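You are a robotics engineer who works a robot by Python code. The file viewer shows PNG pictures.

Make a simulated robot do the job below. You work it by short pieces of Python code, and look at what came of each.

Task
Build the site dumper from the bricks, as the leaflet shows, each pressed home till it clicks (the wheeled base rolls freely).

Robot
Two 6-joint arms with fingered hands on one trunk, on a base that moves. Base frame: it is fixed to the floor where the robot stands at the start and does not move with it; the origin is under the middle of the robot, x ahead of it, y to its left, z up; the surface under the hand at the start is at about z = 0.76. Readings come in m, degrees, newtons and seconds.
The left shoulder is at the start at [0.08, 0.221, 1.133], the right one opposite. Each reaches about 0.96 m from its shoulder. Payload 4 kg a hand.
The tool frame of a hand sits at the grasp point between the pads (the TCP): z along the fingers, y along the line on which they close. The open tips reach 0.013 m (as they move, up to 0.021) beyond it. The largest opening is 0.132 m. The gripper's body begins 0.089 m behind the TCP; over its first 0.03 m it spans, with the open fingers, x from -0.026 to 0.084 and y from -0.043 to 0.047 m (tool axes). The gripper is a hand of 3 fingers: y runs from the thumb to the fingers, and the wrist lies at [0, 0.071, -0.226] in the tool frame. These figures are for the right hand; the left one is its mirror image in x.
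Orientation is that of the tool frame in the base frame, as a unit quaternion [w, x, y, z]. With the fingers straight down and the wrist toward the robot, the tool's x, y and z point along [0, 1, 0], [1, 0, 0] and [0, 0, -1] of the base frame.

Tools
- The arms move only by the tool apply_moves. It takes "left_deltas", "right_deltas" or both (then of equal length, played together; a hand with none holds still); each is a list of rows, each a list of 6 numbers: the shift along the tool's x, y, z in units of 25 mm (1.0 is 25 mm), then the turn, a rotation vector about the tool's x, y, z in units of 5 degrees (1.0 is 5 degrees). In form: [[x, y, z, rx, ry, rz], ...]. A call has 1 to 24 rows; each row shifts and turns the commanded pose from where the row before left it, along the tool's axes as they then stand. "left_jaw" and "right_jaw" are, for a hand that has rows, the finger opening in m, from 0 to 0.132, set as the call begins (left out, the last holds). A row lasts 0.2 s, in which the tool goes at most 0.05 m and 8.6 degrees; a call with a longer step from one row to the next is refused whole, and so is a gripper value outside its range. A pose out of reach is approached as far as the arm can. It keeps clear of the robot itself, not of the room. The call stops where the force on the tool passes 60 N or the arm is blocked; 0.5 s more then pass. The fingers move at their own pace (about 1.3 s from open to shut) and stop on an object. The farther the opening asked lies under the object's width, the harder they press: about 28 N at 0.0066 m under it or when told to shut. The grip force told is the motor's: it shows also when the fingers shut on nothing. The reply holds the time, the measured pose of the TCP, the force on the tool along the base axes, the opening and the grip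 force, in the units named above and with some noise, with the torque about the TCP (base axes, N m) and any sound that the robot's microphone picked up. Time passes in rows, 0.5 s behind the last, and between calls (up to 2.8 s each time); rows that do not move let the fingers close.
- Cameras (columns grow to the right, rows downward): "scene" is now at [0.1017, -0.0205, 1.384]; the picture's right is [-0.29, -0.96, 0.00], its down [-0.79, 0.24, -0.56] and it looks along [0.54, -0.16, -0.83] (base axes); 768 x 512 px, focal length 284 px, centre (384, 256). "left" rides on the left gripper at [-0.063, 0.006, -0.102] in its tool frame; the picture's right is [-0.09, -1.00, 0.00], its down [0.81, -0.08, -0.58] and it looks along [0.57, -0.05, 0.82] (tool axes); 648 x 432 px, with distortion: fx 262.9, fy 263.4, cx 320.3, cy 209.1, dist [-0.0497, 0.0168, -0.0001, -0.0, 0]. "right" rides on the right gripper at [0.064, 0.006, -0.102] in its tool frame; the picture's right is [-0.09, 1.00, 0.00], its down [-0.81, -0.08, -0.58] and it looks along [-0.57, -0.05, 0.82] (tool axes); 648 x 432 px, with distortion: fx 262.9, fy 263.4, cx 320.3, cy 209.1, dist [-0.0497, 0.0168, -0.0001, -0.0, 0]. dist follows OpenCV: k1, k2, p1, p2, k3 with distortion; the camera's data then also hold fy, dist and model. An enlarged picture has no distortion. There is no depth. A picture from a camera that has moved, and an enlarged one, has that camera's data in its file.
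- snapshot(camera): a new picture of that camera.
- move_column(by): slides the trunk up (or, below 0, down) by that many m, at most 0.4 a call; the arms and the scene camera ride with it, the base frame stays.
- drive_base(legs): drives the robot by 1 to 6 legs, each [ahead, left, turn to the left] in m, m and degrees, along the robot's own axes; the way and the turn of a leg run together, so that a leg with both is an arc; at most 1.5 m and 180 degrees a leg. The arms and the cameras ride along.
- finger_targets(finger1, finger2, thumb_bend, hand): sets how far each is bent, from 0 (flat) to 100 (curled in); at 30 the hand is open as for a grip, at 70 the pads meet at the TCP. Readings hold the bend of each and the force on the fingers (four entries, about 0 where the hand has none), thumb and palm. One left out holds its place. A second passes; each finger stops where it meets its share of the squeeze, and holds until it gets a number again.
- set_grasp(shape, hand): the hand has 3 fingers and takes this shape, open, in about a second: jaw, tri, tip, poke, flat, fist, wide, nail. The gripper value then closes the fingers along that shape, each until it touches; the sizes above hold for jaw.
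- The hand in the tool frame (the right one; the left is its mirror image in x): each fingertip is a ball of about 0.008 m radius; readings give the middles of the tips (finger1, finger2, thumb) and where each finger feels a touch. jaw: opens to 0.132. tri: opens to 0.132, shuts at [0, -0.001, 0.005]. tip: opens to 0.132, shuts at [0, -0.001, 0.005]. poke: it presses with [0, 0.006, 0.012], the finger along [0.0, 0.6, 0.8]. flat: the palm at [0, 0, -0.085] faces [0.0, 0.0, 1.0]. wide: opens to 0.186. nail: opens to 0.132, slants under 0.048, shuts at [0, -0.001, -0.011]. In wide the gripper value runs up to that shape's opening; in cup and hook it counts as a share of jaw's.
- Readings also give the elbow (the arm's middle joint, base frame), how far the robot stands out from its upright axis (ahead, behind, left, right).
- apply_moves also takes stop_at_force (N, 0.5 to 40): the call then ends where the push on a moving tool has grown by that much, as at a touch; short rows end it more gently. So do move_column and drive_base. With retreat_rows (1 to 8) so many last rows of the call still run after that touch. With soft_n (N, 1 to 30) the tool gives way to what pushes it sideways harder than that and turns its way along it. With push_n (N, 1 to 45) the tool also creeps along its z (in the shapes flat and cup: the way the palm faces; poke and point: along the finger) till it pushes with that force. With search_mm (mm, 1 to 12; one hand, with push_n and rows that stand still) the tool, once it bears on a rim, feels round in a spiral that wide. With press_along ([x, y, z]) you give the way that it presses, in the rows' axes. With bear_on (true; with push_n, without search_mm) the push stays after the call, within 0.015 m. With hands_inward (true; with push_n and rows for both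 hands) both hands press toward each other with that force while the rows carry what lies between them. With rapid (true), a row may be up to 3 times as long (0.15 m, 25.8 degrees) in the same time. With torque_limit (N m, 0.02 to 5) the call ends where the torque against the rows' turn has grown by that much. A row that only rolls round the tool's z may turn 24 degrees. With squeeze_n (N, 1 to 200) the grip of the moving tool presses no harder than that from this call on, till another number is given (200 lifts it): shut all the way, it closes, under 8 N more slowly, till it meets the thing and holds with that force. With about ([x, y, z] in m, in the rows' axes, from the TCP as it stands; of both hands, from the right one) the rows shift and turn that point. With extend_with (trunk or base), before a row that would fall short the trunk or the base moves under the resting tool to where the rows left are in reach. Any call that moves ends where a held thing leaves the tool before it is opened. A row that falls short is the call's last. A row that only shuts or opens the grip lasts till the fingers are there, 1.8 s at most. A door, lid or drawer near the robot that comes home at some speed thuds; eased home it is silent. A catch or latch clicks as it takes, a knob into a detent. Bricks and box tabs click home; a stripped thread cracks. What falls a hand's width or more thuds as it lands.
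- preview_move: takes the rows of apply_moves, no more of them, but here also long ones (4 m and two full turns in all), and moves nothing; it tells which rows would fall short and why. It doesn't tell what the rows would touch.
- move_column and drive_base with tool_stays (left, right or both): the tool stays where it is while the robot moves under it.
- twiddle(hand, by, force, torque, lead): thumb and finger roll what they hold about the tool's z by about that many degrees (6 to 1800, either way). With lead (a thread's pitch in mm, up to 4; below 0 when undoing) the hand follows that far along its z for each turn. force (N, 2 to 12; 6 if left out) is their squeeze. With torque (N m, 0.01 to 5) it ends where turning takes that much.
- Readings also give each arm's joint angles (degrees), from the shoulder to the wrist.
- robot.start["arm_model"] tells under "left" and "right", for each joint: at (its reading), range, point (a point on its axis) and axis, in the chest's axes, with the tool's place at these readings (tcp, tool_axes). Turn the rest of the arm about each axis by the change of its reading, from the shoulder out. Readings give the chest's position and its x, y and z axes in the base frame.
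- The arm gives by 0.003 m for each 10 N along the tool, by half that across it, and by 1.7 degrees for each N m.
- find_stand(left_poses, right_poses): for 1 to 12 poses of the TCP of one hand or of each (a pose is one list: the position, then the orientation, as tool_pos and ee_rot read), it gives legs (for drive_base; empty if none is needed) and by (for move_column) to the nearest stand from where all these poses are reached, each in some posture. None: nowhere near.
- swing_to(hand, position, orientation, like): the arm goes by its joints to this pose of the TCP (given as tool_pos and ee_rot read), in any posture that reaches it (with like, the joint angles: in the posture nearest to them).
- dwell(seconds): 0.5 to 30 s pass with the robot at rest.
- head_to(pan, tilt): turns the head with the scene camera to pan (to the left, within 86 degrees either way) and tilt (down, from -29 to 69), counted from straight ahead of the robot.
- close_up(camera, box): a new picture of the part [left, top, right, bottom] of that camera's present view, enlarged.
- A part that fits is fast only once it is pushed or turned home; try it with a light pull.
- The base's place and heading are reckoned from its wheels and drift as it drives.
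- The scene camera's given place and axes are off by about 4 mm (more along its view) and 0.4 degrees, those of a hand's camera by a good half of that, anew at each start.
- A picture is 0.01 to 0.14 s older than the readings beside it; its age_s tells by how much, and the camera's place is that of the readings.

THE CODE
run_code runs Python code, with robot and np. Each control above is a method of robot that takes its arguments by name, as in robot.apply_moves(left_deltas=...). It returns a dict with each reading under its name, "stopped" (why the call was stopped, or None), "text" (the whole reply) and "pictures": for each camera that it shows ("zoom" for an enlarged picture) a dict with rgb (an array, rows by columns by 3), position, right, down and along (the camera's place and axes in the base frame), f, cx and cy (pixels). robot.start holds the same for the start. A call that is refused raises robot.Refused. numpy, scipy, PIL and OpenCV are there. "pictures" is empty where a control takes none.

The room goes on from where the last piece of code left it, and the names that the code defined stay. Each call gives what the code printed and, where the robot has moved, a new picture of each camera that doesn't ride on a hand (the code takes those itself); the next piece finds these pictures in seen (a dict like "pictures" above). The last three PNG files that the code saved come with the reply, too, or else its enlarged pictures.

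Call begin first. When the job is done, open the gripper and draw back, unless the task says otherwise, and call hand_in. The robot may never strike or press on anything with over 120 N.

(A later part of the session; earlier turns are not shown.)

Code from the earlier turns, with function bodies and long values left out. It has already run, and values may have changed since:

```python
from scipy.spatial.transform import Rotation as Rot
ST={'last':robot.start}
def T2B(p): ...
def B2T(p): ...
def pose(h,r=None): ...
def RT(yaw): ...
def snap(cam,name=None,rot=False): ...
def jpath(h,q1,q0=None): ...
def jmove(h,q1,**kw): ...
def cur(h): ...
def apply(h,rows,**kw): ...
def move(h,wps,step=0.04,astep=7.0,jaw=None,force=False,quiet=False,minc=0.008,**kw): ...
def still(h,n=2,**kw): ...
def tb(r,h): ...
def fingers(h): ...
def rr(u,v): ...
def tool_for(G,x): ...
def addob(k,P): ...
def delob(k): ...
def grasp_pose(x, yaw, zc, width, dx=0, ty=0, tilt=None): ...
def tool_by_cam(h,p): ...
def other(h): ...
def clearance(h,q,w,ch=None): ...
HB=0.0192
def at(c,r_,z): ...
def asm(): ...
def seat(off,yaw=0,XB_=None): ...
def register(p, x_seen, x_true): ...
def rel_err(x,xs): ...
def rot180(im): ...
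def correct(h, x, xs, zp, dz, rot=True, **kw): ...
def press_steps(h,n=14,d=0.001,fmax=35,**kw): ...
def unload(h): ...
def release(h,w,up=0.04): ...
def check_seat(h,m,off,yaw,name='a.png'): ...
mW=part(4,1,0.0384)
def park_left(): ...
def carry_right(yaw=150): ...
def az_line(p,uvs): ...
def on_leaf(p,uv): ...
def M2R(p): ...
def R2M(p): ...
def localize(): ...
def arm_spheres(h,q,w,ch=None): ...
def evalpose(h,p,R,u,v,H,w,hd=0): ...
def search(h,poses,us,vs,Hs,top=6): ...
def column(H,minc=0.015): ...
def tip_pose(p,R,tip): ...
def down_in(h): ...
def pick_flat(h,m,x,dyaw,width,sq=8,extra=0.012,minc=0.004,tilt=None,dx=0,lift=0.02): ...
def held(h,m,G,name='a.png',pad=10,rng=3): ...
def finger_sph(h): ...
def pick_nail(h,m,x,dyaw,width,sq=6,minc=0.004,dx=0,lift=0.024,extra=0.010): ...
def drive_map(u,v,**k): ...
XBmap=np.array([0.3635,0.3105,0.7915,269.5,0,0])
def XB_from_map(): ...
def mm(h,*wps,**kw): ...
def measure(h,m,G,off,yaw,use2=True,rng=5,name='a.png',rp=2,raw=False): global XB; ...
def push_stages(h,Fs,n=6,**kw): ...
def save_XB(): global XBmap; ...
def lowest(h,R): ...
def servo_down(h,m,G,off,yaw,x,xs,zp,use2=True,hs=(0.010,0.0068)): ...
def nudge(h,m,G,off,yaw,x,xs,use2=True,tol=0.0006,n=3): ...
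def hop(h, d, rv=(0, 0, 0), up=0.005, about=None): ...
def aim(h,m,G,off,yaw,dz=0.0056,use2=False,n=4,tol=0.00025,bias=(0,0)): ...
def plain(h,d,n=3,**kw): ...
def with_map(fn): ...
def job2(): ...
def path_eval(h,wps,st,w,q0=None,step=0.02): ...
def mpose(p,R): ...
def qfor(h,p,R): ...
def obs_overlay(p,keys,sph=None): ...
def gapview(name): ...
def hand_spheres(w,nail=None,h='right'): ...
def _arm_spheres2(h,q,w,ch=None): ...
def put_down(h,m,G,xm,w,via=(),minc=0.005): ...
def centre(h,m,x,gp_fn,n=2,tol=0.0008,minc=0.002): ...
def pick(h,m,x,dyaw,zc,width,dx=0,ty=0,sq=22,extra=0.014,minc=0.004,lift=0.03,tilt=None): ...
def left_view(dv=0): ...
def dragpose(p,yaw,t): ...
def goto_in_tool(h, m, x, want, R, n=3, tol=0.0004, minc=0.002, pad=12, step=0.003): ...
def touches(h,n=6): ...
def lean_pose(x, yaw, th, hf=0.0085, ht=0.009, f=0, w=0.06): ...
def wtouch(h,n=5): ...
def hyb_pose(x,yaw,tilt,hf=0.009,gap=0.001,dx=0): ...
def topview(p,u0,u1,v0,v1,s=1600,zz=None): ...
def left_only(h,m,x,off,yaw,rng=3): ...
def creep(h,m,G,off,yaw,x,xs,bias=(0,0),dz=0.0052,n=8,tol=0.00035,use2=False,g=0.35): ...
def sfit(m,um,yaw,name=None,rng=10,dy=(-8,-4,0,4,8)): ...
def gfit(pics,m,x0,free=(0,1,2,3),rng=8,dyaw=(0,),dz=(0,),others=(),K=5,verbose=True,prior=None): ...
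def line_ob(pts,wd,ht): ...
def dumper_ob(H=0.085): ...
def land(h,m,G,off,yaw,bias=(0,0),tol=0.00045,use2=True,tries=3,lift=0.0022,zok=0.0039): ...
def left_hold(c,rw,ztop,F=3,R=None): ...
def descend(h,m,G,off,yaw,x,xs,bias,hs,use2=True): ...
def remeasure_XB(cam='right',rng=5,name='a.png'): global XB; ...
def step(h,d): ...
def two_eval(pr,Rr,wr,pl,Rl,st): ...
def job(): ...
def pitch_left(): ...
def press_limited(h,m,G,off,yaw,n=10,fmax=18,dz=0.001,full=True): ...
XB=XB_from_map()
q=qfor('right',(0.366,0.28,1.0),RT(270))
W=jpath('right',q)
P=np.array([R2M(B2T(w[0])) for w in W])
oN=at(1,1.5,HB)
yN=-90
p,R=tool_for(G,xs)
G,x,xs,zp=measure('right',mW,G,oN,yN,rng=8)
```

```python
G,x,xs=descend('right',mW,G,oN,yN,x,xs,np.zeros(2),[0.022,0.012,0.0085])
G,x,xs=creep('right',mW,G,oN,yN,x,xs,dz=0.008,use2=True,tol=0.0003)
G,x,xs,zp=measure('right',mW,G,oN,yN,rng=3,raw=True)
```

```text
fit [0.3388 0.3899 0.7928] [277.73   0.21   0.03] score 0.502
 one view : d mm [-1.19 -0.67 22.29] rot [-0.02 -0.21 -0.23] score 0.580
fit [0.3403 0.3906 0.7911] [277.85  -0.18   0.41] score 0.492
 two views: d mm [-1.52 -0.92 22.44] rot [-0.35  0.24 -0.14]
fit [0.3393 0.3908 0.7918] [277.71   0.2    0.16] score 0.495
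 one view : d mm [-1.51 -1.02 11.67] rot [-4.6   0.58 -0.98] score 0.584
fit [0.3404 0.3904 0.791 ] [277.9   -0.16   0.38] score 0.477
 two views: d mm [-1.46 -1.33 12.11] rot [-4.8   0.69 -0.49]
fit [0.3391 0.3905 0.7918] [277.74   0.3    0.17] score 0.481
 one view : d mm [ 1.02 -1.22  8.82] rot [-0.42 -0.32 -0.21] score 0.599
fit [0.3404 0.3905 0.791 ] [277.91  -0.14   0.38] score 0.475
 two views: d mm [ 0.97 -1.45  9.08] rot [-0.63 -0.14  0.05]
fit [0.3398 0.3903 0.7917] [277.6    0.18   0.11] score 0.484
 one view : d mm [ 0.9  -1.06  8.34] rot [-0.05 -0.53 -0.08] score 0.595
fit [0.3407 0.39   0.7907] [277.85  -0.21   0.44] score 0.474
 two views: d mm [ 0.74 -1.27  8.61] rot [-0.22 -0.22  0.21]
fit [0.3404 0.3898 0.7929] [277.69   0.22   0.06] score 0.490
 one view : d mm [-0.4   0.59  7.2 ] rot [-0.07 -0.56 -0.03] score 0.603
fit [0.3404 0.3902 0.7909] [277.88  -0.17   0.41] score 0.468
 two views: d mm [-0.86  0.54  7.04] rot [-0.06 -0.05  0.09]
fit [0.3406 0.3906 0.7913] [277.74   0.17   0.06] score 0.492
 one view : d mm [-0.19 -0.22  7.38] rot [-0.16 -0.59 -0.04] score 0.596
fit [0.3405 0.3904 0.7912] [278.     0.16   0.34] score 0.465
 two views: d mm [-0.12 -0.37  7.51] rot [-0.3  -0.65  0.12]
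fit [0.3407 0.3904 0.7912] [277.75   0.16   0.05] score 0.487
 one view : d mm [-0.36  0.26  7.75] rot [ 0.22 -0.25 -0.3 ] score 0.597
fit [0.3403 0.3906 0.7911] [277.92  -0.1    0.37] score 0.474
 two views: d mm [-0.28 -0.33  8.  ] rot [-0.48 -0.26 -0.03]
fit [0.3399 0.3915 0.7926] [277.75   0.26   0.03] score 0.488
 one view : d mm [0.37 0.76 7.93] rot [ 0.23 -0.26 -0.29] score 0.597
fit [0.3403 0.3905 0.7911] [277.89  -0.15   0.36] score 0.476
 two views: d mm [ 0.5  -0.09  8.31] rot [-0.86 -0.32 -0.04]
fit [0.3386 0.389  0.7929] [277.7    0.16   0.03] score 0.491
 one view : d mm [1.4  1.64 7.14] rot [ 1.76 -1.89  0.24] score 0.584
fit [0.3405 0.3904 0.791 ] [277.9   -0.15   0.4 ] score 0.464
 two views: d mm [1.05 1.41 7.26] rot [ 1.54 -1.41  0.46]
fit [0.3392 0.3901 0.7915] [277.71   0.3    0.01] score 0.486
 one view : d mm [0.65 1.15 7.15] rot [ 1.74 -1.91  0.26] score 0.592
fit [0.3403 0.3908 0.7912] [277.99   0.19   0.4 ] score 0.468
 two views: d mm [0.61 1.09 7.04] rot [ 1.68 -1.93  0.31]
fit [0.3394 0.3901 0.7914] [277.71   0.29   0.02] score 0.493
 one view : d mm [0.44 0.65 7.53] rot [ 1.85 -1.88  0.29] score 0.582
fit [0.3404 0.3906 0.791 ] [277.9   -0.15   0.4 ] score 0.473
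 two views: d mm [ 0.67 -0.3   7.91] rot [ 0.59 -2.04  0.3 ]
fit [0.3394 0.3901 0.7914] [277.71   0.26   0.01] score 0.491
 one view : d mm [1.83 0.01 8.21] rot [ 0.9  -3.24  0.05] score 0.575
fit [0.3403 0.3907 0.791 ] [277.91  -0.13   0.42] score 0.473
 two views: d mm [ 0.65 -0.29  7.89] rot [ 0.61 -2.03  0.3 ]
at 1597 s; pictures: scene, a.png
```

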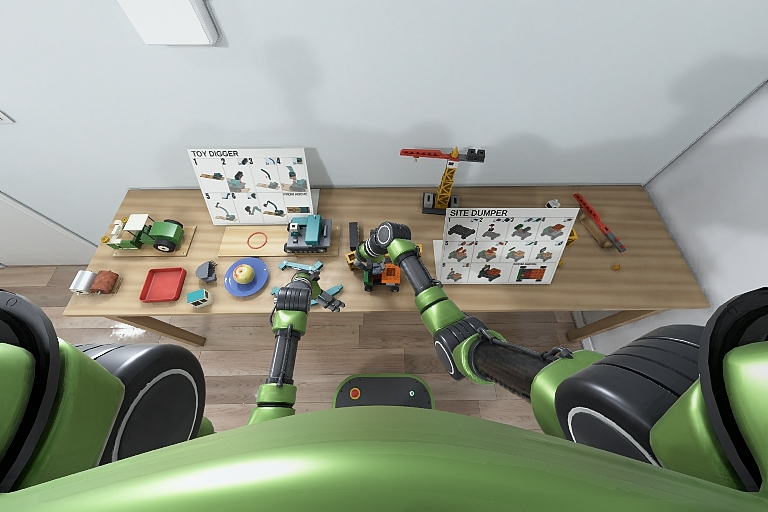

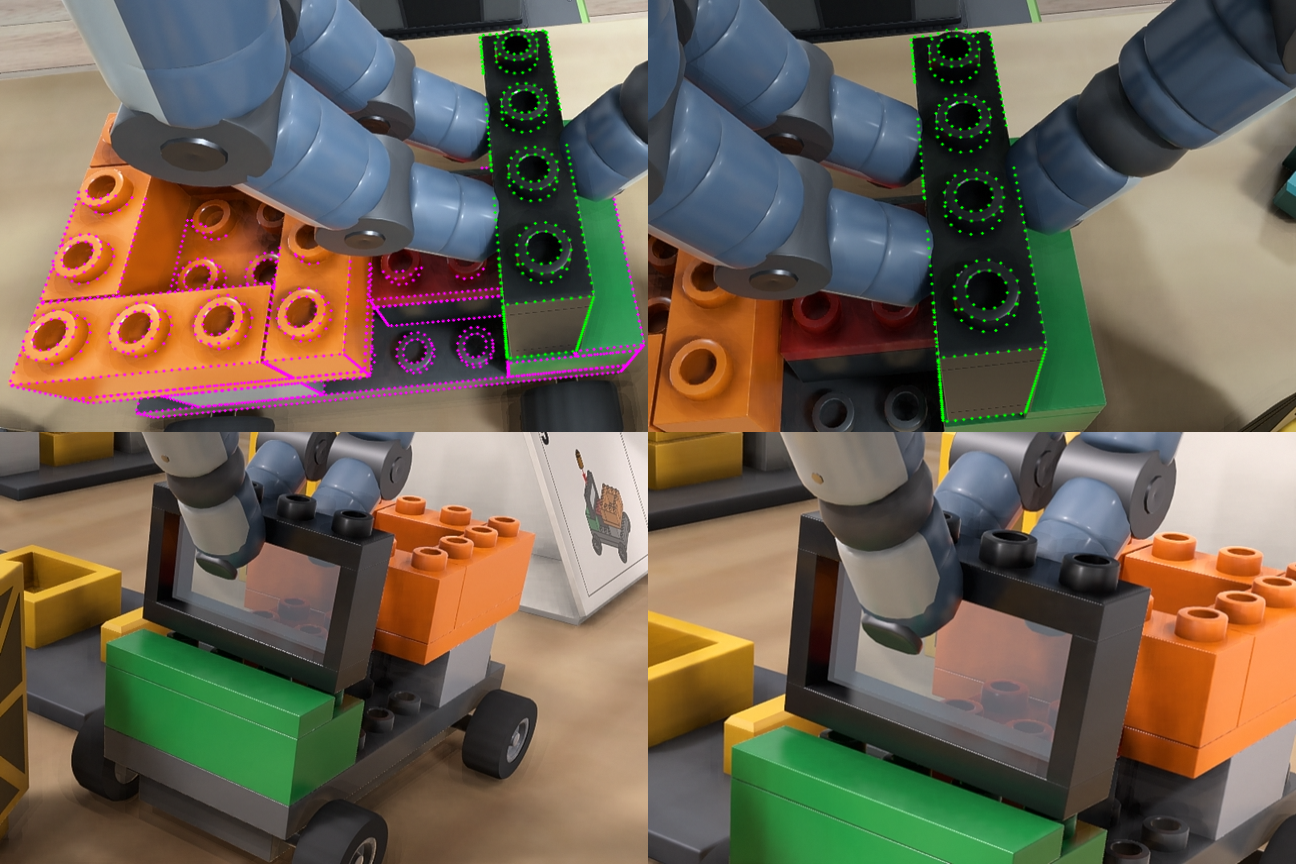

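```python
for k in range(3):
    r=still('right',2); tb(r,'right')
    p,R=cur('right'); pm,Rm=pose('right'); print('cmd-meas',np.round((p-pm)*1e3,2),np.round(np.degrees(Rot.from_matrix(R@Rm.T).as_rotvec()),2))
    G2,x2,z=held('right',mW,G,None)
fingers('right')
G,x,xs,zp=measure('right',mW,G2,oN,yN,rng=3,raw=False)
print(G)
```

```text
t=1597.5 right T=[0.3339 0.4271 0.857 ] yaw=277.8 z=[ 0.019  0.006 -1.   ] F=[-0.3 -0.5  0. ] M=[-0.02  0.04  0.03] w=0.0128 gf=20.0 J=[-24, 15, 0, 71, 38, -69, 106]
cmd-meas [-0.01  0.46  0.07] [ 0.06 -0.1   0.09]
fit [0.3342 0.4304 0.8187] [-172.04    2.09   -1.85] score 0.578
 in hand [ 0.0011 -0.0023  0.0375] up [-0.014  0.029 -0.999] X [-1.     0.001  0.014]
t=1598.0 right T=[0.3339 0.4271 0.857 ] yaw=277.8 z=[ 0.019  0.006 -1.   ] F=[-0.5  0.6 -0.6] M=[-0.   -0.02 -0.01] w=0.0128 gf=19.7 J=[-24, 15, 0, 71, 38, -69, 106]
cmd-meas [-0.01  0.46  0.07] [ 0.06 -0.1   0.09]
fit [0.3342 0.4303 0.8187] [-172.02    2.06   -1.85] score 0.581
 in hand [ 0.001  -0.0023  0.0375] up [-0.014  0.029 -0.999] X [-1.     0.002  0.014]
t=1598.5 right T=[0.3339 0.4271 0.857 ] yaw=277.8 z=[ 0.019  0.006 -1.   ] F=[-0.7  0.2  1.3] M=[0.01 0.   0.04] w=0.0128 gf=19.7 J=[-24, 15, 0, 71, 38, -69, 106]
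cmd-meas [-0.01  0.46  0.07] [ 0.06 -0.1   0.09]
fit [0.3342 0.4303 0.8187] [-172.03    2.06   -1.85] score 0.581
 in hand [ 0.001  -0.0023  0.0375] up [-0.014  0.028 -0.999] X [-1.     0.002  0.014]
  tips [[0.0117, 0.011, 0.0041], [-0.0125, 0.0105, 0.0048], [-0.0001, -0.0164, 0.0028]] forces [9.1, 8.2, 0.0, 0.1, 17.3, 0.0] touch [[0.0126, 0.0067, 0.0041], [-0.012, 0.0061, 0.0061], [0.0006, -0.0096, 0.003]]
fit [0.3391 0.3904 0.7917] [277.72   0.2    0.01] score 0.490
 one view : d mm [ 0.45 -0.27  7.32] rot [ 0.81 -2.03  0.23] score 0.571
fit [0.3404 0.3906 0.791 ] [277.9   -0.14   0.41] score 0.474
 two views: d mm [ 0.6  -0.37  7.95] rot [ 0.79 -1.96  0.4 ]
(array([ 0.0011, -0.0015,  0.0371]), array([[-0.9999,  0.0046, -0.0131],
       [ 0.0045,  0.9999,  0.01  ],
       [ 0.0132,  0.01  , -0.9999]]))
at 1599 s; pictures: scene, a.png
```

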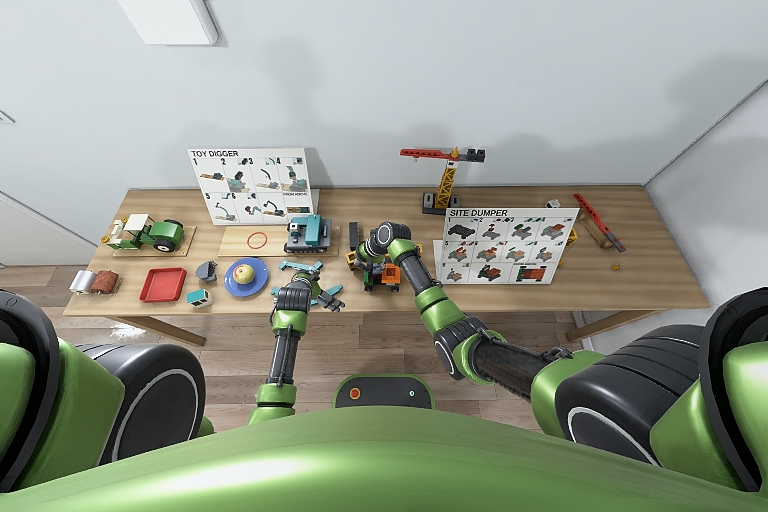

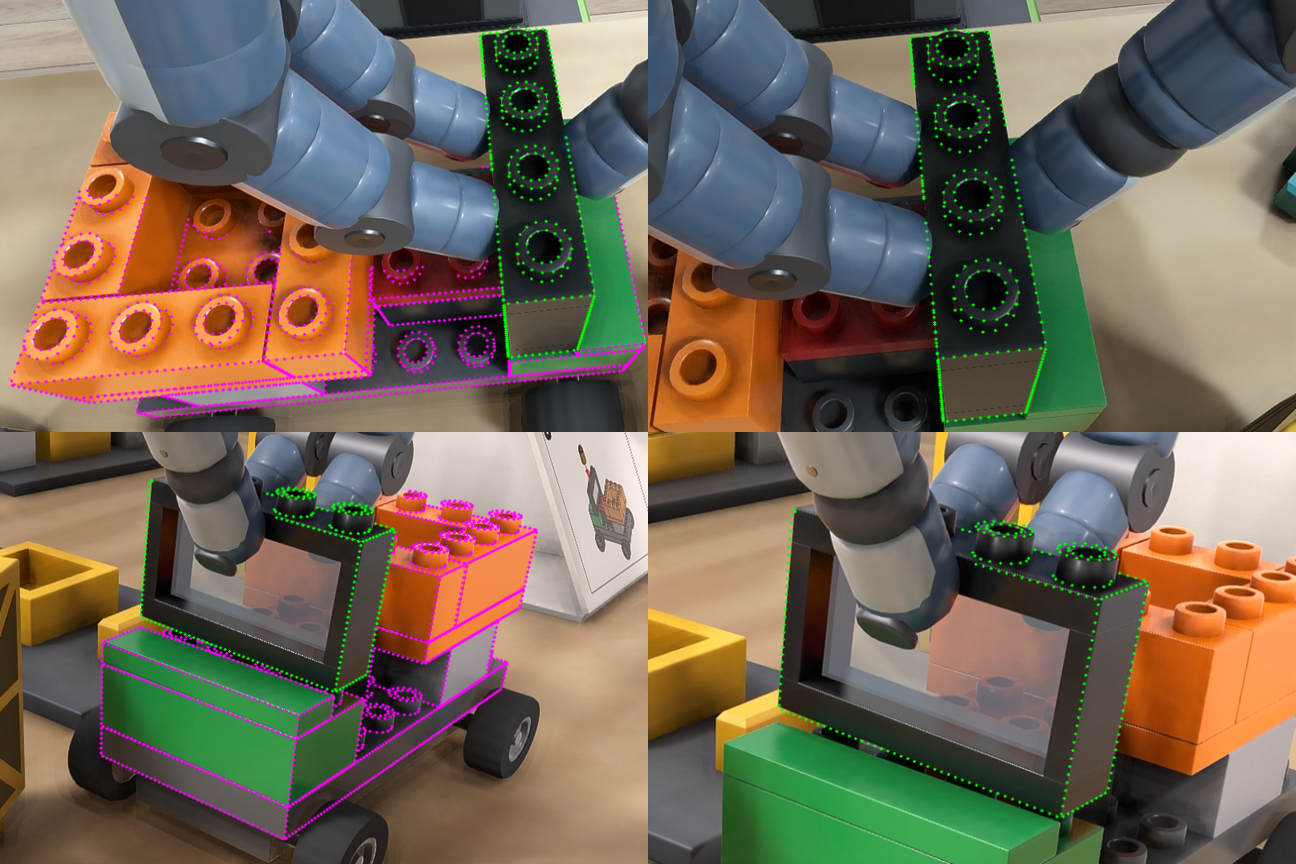

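```python
G,x,xs=descend('right',mW,G,oN,yN,x,xs,np.zeros(2),[0.0082])
tb(ST['last'],'right'); fingers('right')
G,x,xs,zp=measure('right',mW,G,oN,yN,rng=3,raw=True)
```

```text
fit [0.3397 0.3921 0.7918] [277.74   0.26   0.08] score 0.495
 one view : d mm [-0.27  0.61  7.82] rot [ 1.49 -0.27 -0.14] score 0.584
fit [0.3403 0.3908 0.7911] [277.92  -0.12   0.37] score 0.475
 two views: d mm [-0.01 -0.26  8.23] rot [ 0.33 -0.45 -0.11]
t=1599.9 right T=[0.3344 0.4284 0.8576] yaw=277.2 z=[-0.009  0.002 -1.   ] F=[ 0.1 -0.3  0.2] M=[-0.03  0.01  0.02] w=0.0127 gf=19.2 J=[-24, 16, 0, 69, 38, -70, 107]
  tips [[0.012, 0.0108, 0.0055], [-0.0125, 0.0105, 0.0048], [-0.0001, -0.0164, 0.0028]] forces [8.4, 8.7, 0.0, 0.0, 17.1, 0.0] touch [[0.0121, 0.0061, 0.0038], [-0.0114, 0.0062, 0.005], [0.0001, -0.0104, 0.0035]]
fit [0.3398 0.392  0.7918] [277.73   0.25   0.07] score 0.491
 one view : d mm [-0.28  0.67  7.89] rot [ 1.55 -0.25 -0.21] score 0.588
fit [0.3403 0.3908 0.7911] [277.93  -0.11   0.38] score 0.477
 two views: d mm [-0.06 -0.22  8.21] rot [ 0.37 -0.4  -0.13]
at 1600 s; pictures: scene, a.png
```

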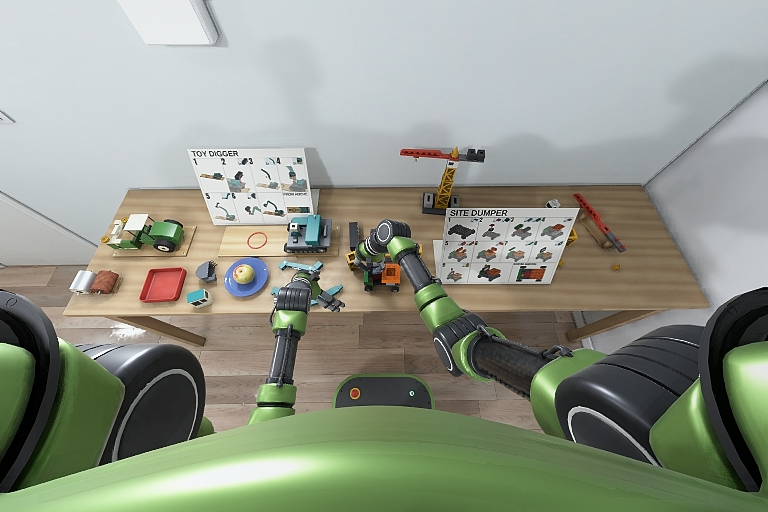

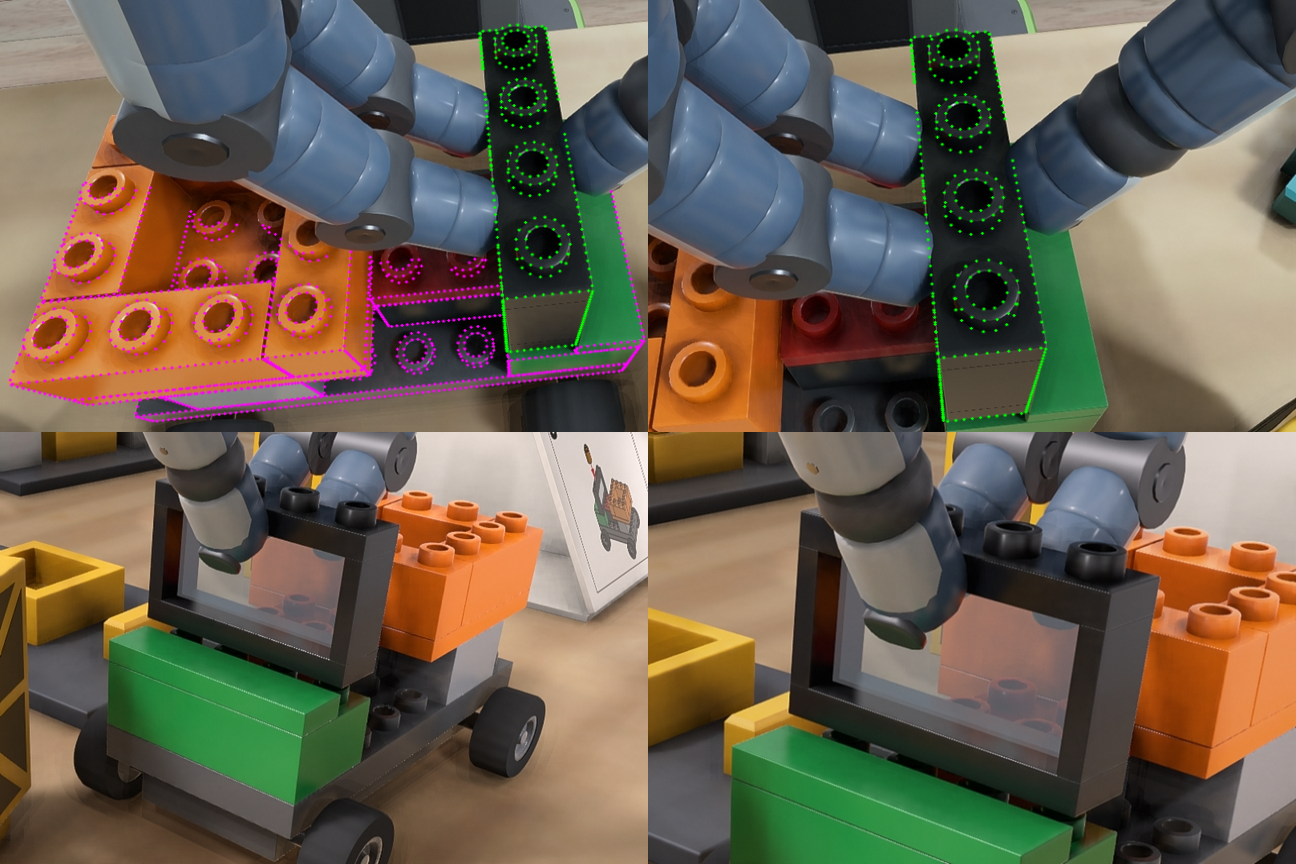

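```python
r=plain('right',(0,0,-0.003),n=4)
G,x,xs,zp=measure('right',mW,G,oN,yN,rng=3,raw=True); fingers('right')
```

```text
t=1601.2 right T=[0.3359 0.429  0.8534] yaw=277.2 z=[-0.009  0.002 -1.   ] F=[0.7 0.1 0.5] M=[ 0.01 -0.01  0.  ] w=0.0129 gf=20.2 J=[-24, 16, 0, 69, 38, -70, 107]
fit [0.3393 0.3906 0.7919] [277.72   0.16   0.14] score 0.478
 one view : d mm [-0.4   2.64  6.12] rot [ 4.81  1.28 -0.74] score 0.582
fit [0.3403 0.391  0.791 ] [277.89  -0.15   0.42] score 0.467
 two views: d mm [-0.49  2.44  6.19] rot [ 4.53  1.41 -0.59]
  tips [[0.0122, 0.0113, 0.0049], [-0.0125, 0.0105, 0.0048], [0.0001, -0.0153, 0.0027]] forces [9.2, 9.7, 0.1, 0.1, 18.8, 0.0] touch [[0.0126, 0.0063, 0.0041], [-0.0109, 0.0057, 0.0044], [0.0001, -0.009, 0.0036]]
at 1601 s; pictures: scene, a.png
```

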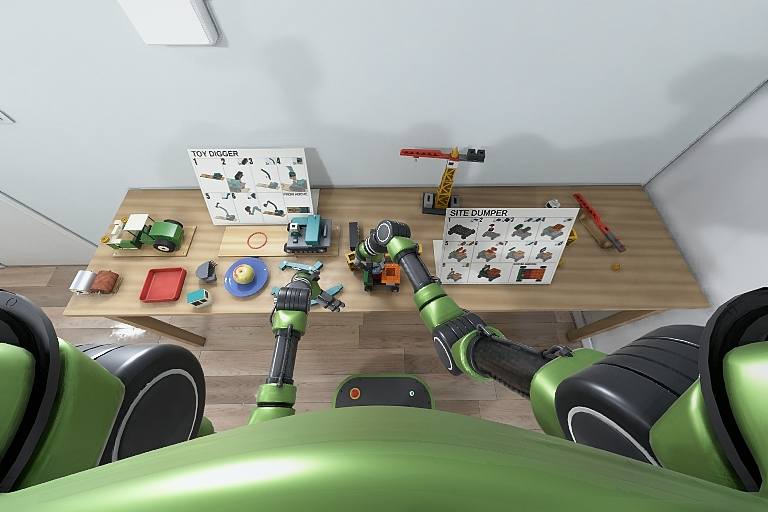

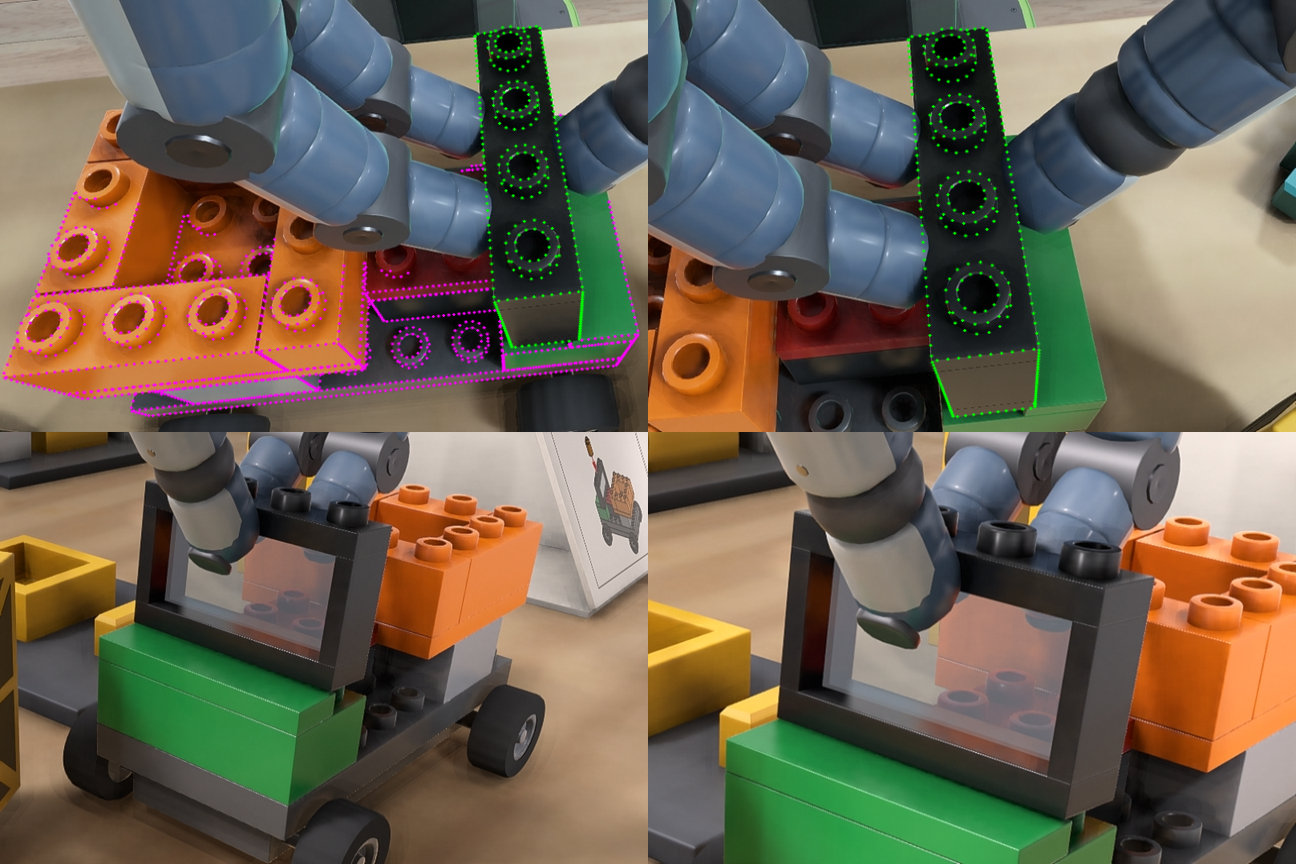

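```python
d,rv=rel_err(x,xs)
r=plain('right',(-d[0]*0.8,-d[1]*0.8,0.0008),n=4)
G,x,xs,zp=measure('right',mW,G,oN,yN,rng=3,raw=True); fingers('right')
```

```text
t=1602.5 right T=[0.3357 0.4271 0.8548] yaw=277.2 z=[-0.009  0.002 -1.   ] F=[-0.6  0.8  0.6] M=[-0.01 -0.02 -0.01] w=0.0129 gf=20.4 J=[-24, 16, 0, 69, 38, -70, 107]
fit [0.3386 0.3913 0.7918] [277.69   0.12   0.09] score 0.478
 one view : d mm [-0.4   0.42  6.52] rot [ 4.48  1.7  -0.7 ] score 0.589
fit [0.3403 0.391  0.7911] [277.9   -0.14   0.35] score 0.473
 two views: d mm [-0.68  0.15  6.67] rot [ 4.14  2.1  -0.58]
  tips [[0.0122, 0.0113, 0.0049], [-0.0125, 0.0105, 0.0048], [0.0001, -0.0153, 0.0027]] forces [9.3, 9.8, 0.1, 0.1, 18.8, 0.0] touch [[0.0121, 0.0057, 0.0057], [-0.0112, 0.0064, 0.0041], [-0.0003, -0.0088, 0.0033]]
at 1603 s; pictures: scene, a.png
```

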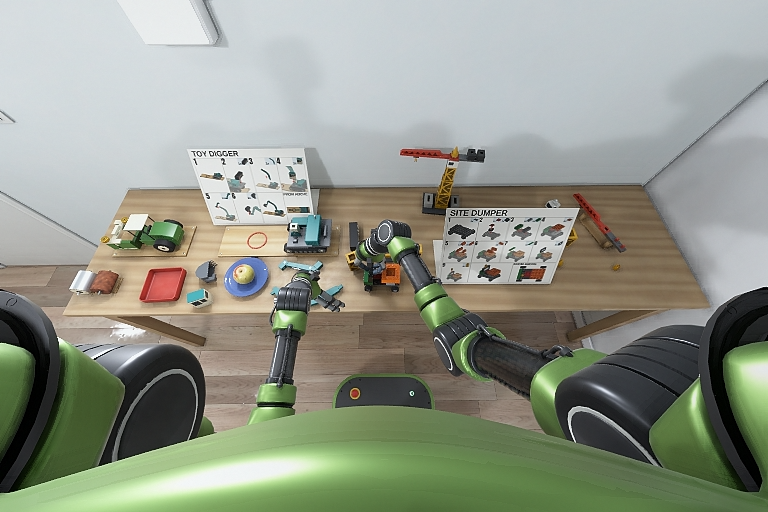

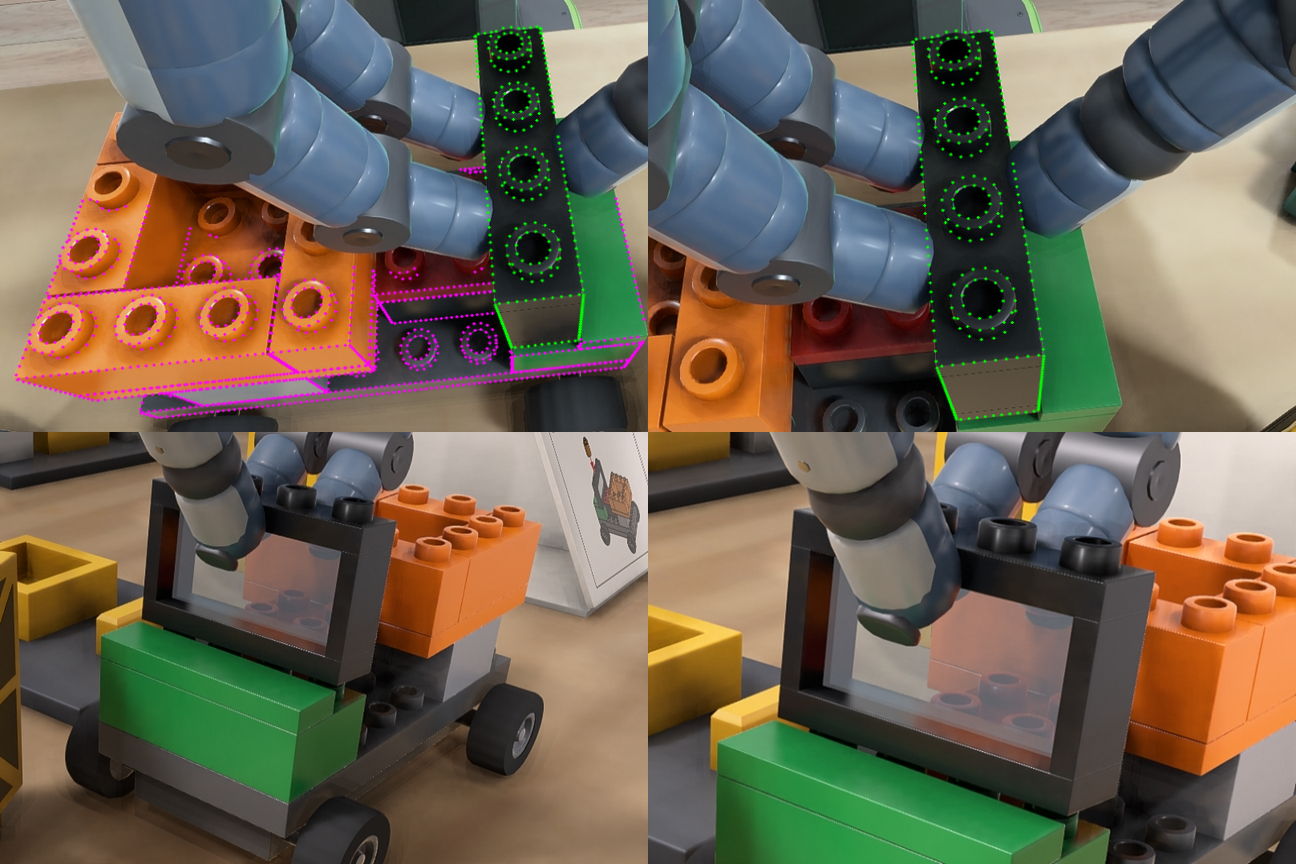

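```python
def adj(h,G,dd,rv,n=4):
    p,R=cur(h); D=Rot.from_rotvec(np.radians(T2B(np.array(rv,float)))).as_matrix(); p2=p+T2B(np.array(dd,float))+(D-np.eye(3))@(-R@G[0])
    rows=[]; pc,Rc=p,R; rvb=np.radians(T2B(np.array(rv,float)))
    for k in range(1,n+1):
        Dk=Rot.from_rotvec(rvb*k/n).as_matrix(); pk=p+T2B(np.array(dd,float))*k/n+(Dk-np.eye(3))@(-R@G[0]); Rk=Dk@R
        rows.append(list(map(float,np.r_[Rc.T@(pk-pc)/0.025,np.degrees(Rot.from_matrix(Rc.T@Rk).as_rotvec())/5]))); pc,Rc=pk,Rk
    r=apply(h,rows+[[0]*6]*2); tb(r,h); return r
r=adj('right',G,(0.0004,-0.0001,0.0002),(-2.5,-1.6,0.5))
G,x,xs,zp=measure('right',mW,G,oN,yN,rng=3,raw=True); fingers('right')
```

```text
t=1603.8 right T=[0.334  0.4268 0.8568] yaw=277.8 z=[ 0.019 -0.043 -0.999] F=[ 0.5  0.5 -0.3] M=[-0.02  0.02  0.03] w=0.0127 gf=19.6 J=[-25, 16, 0, 70, 35, -70, 109]
fit [0.3391 0.3919 0.791 ] [277.75   0.16   0.08] score 0.487
 one view : d mm [-0.27 -0.66  7.03] rot [ 1.63  0.11 -0.2 ] score 0.590
fit [0.3402 0.3909 0.7911] [277.9   -0.14   0.36] score 0.475
 two views: d mm [-0.33 -0.91  7.25] rot [1.27 0.24 0.01]
  tips [[0.0123, 0.0104, 0.0051], [-0.0125, 0.0105, 0.0048], [0.0001, -0.0153, 0.0027]] forces [8.8, 9.0, 0.0, 0.0, 17.8, 0.0] touch [[0.0121, 0.0068, 0.0049], [-0.0102, 0.0071, 0.004], [0.0, -0.0088, 0.003]]
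at 1604 s; pictures: scene, a.png
```

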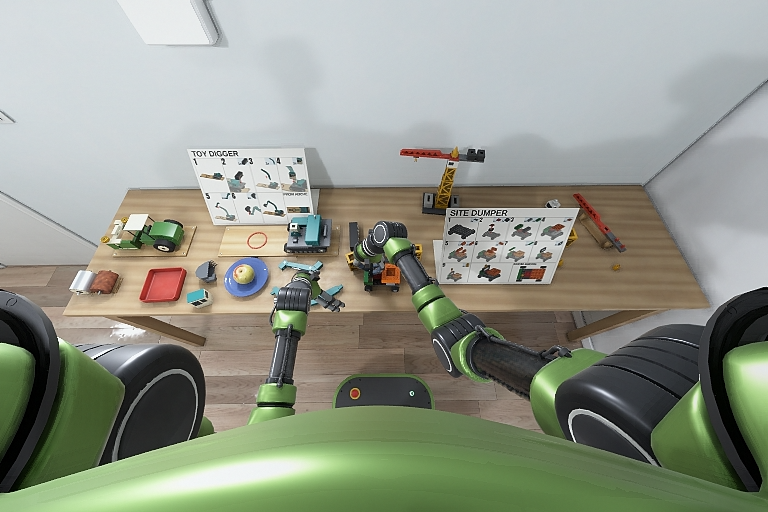

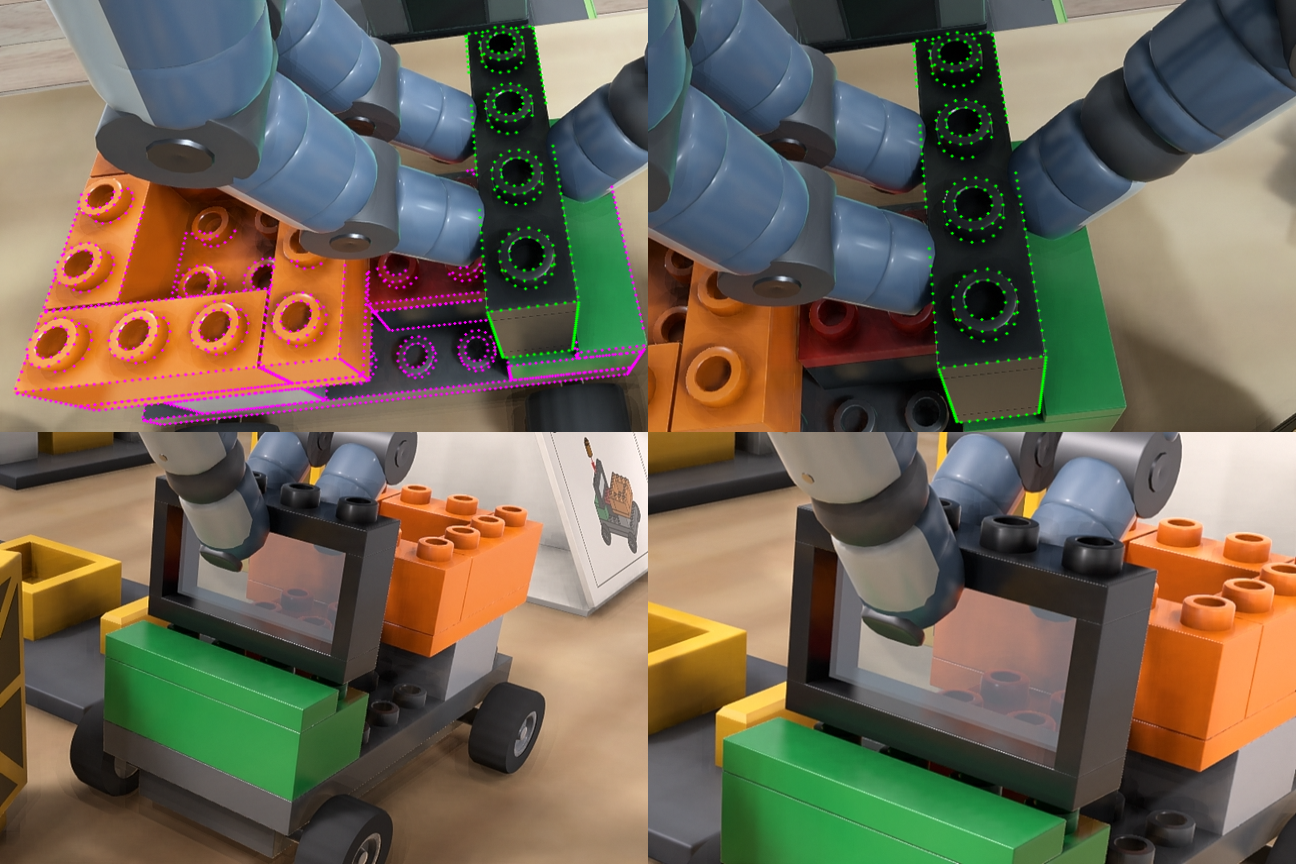

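```python
r=plain('right',(0.0,0.0005,-0.0006),n=2)
G,x,xs,zp=measure('right',mW,G,oN,yN,rng=3,raw=True); fingers('right')
```

```text
t=1604.7 right T=[0.3336 0.4282 0.8548] yaw=277.9 z=[ 0.02  -0.045 -0.999] F=[ 0.9 -0.3  0.2] M=[ 0.01 -0.02  0.01] w=0.0127 gf=19.9 J=[-25, 16, 0, 69, 35, -70, 108]
fit [0.3384 0.3913 0.7912] [277.73   0.24   0.05] score 0.488
 one view : d mm [-0.61  0.02  5.65] rot [ 1.57  0.1  -0.21] score 0.598
fit [0.3406 0.3904 0.7908] [277.85  -0.2    0.45] score 0.462
 two views: d mm [-0.69 -0.14  5.92] rot [ 1.38  0.29 -0.05]
  tips [[0.0123, 0.0104, 0.0051], [-0.0125, 0.0105, 0.0048], [0.0001, -0.0153, 0.0027]] forces [8.8, 9.1, 0.0, 0.1, 17.7, 0.0] touch [[0.0113, 0.0061, 0.0049], [-0.0113, 0.0057, 0.004], [0.0002, -0.0088, 0.0029]]
at 1605 s; pictures: scene, a.png
```

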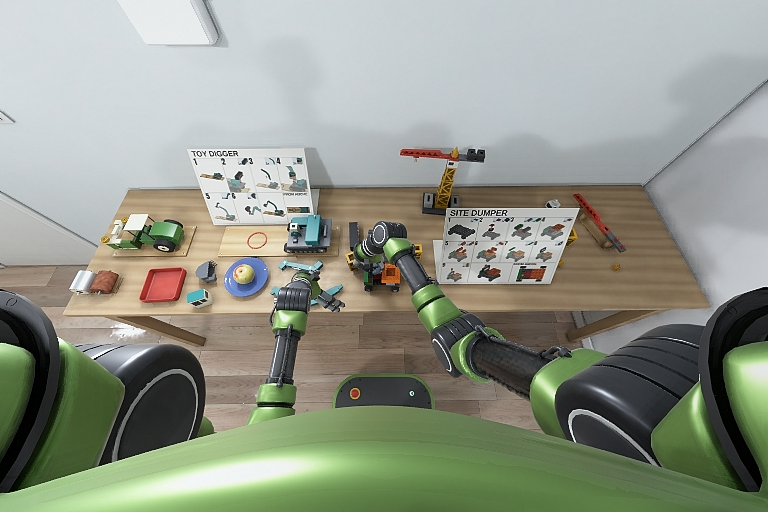

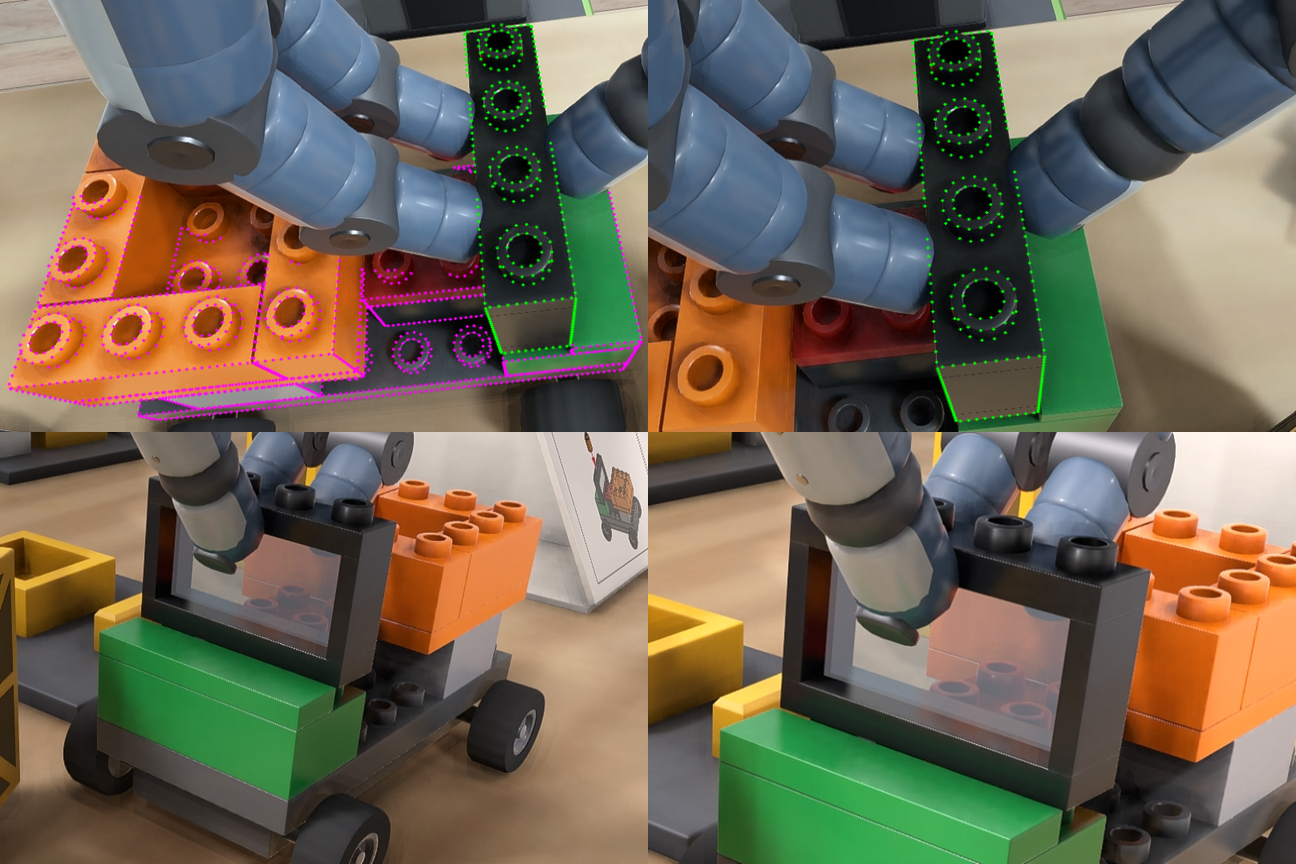

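```python
r=plain('right',(0.0005,0.0001,-0.001),n=2)
G,x,xs,zp=measure('right',mW,G,oN,yN,rng=3,raw=True); fingers('right')
```

```text
t=1605.9 right T=[0.3346 0.4283 0.8539] yaw=277.9 z=[ 0.02  -0.045 -0.999] F=[0.3 0.1 1. ] M=[-0.   -0.02 -0.02] w=0.0127 gf=20.6 J=[-25, 16, 0, 69, 35, -70, 108]
fit [0.3401 0.3904 0.7923] [277.71   0.16   0.08] score 0.486
 one view : d mm [0.31 0.19 5.19] rot [ 1.56  0.1  -0.2 ] score 0.589
fit [0.3402 0.3913 0.7911] [277.88  -0.09   0.37] score 0.473
 two views: d mm [0.17 0.03 5.29] rot [ 1.37  0.29 -0.07]
  tips [[0.0123, 0.0104, 0.0051], [-0.0125, 0.0105, 0.0048], [0.0001, -0.0153, 0.0027]] forces [8.7, 9.0, 0.1, 0.0, 17.7, 0.1] touch [[0.0118, 0.0058, 0.0048], [-0.0106, 0.006, 0.0037], [0.0001, -0.0092, 0.003]]
at 1606 s; pictures: scene, a.png
```

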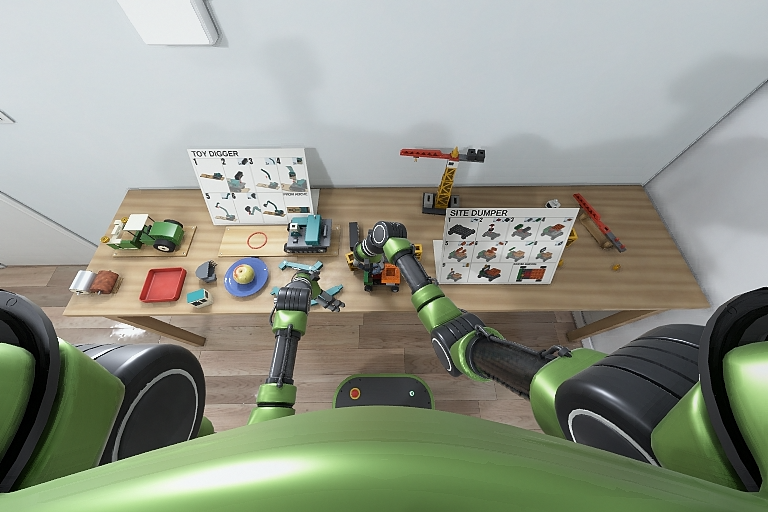

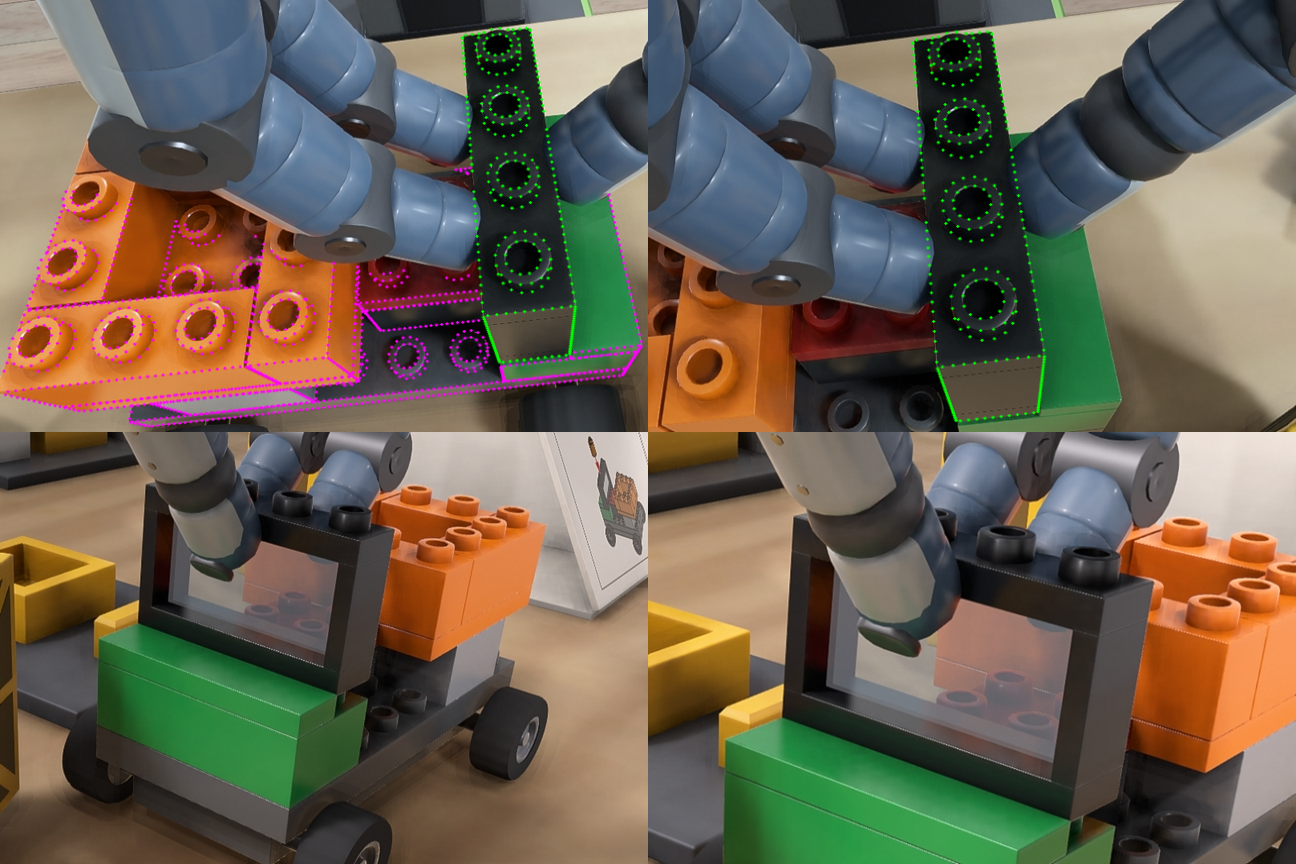

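```python
r=plain('right',(-0.0001,0.0003,-0.0024),n=4)
G,x,xs,zp=measure('right',mW,G,oN,yN,rng=3,raw=True); fingers('right')
```

```text
t=1607.1 right T=[0.335  0.4279 0.8522] yaw=277.9 z=[ 0.02  -0.045 -0.999] F=[-0.3  0.3  1.3] M=[ 0.   -0.01  0.  ] w=0.0127 gf=20.1 J=[-25, 16, 0, 69, 35, -69, 108]
fit [0.3406 0.3911 0.7918] [277.77   0.25  -0.05] score 0.484
 one view : d mm [-0.09 -0.04  3.14] rot [1.63 0.24 0.02] score 0.596
fit [0.3402 0.3913 0.7911] [277.91  -0.11   0.33] score 0.472
 two views: d mm [-0.18 -0.17  3.28] rot [1.51 0.39 0.17]
  tips [[0.0123, 0.0104, 0.0051], [-0.0125, 0.0105, 0.0048], [0.0001, -0.0153, 0.0027]] forces [8.7, 9.2, 0.0, 0.0, 18.1, 0.1] touch [[0.0119, 0.0055, 0.0057], [-0.011, 0.0061, 0.0044], [0.0, -0.0094, 0.0032]]
at 1607 s; pictures: scene, a.png
```

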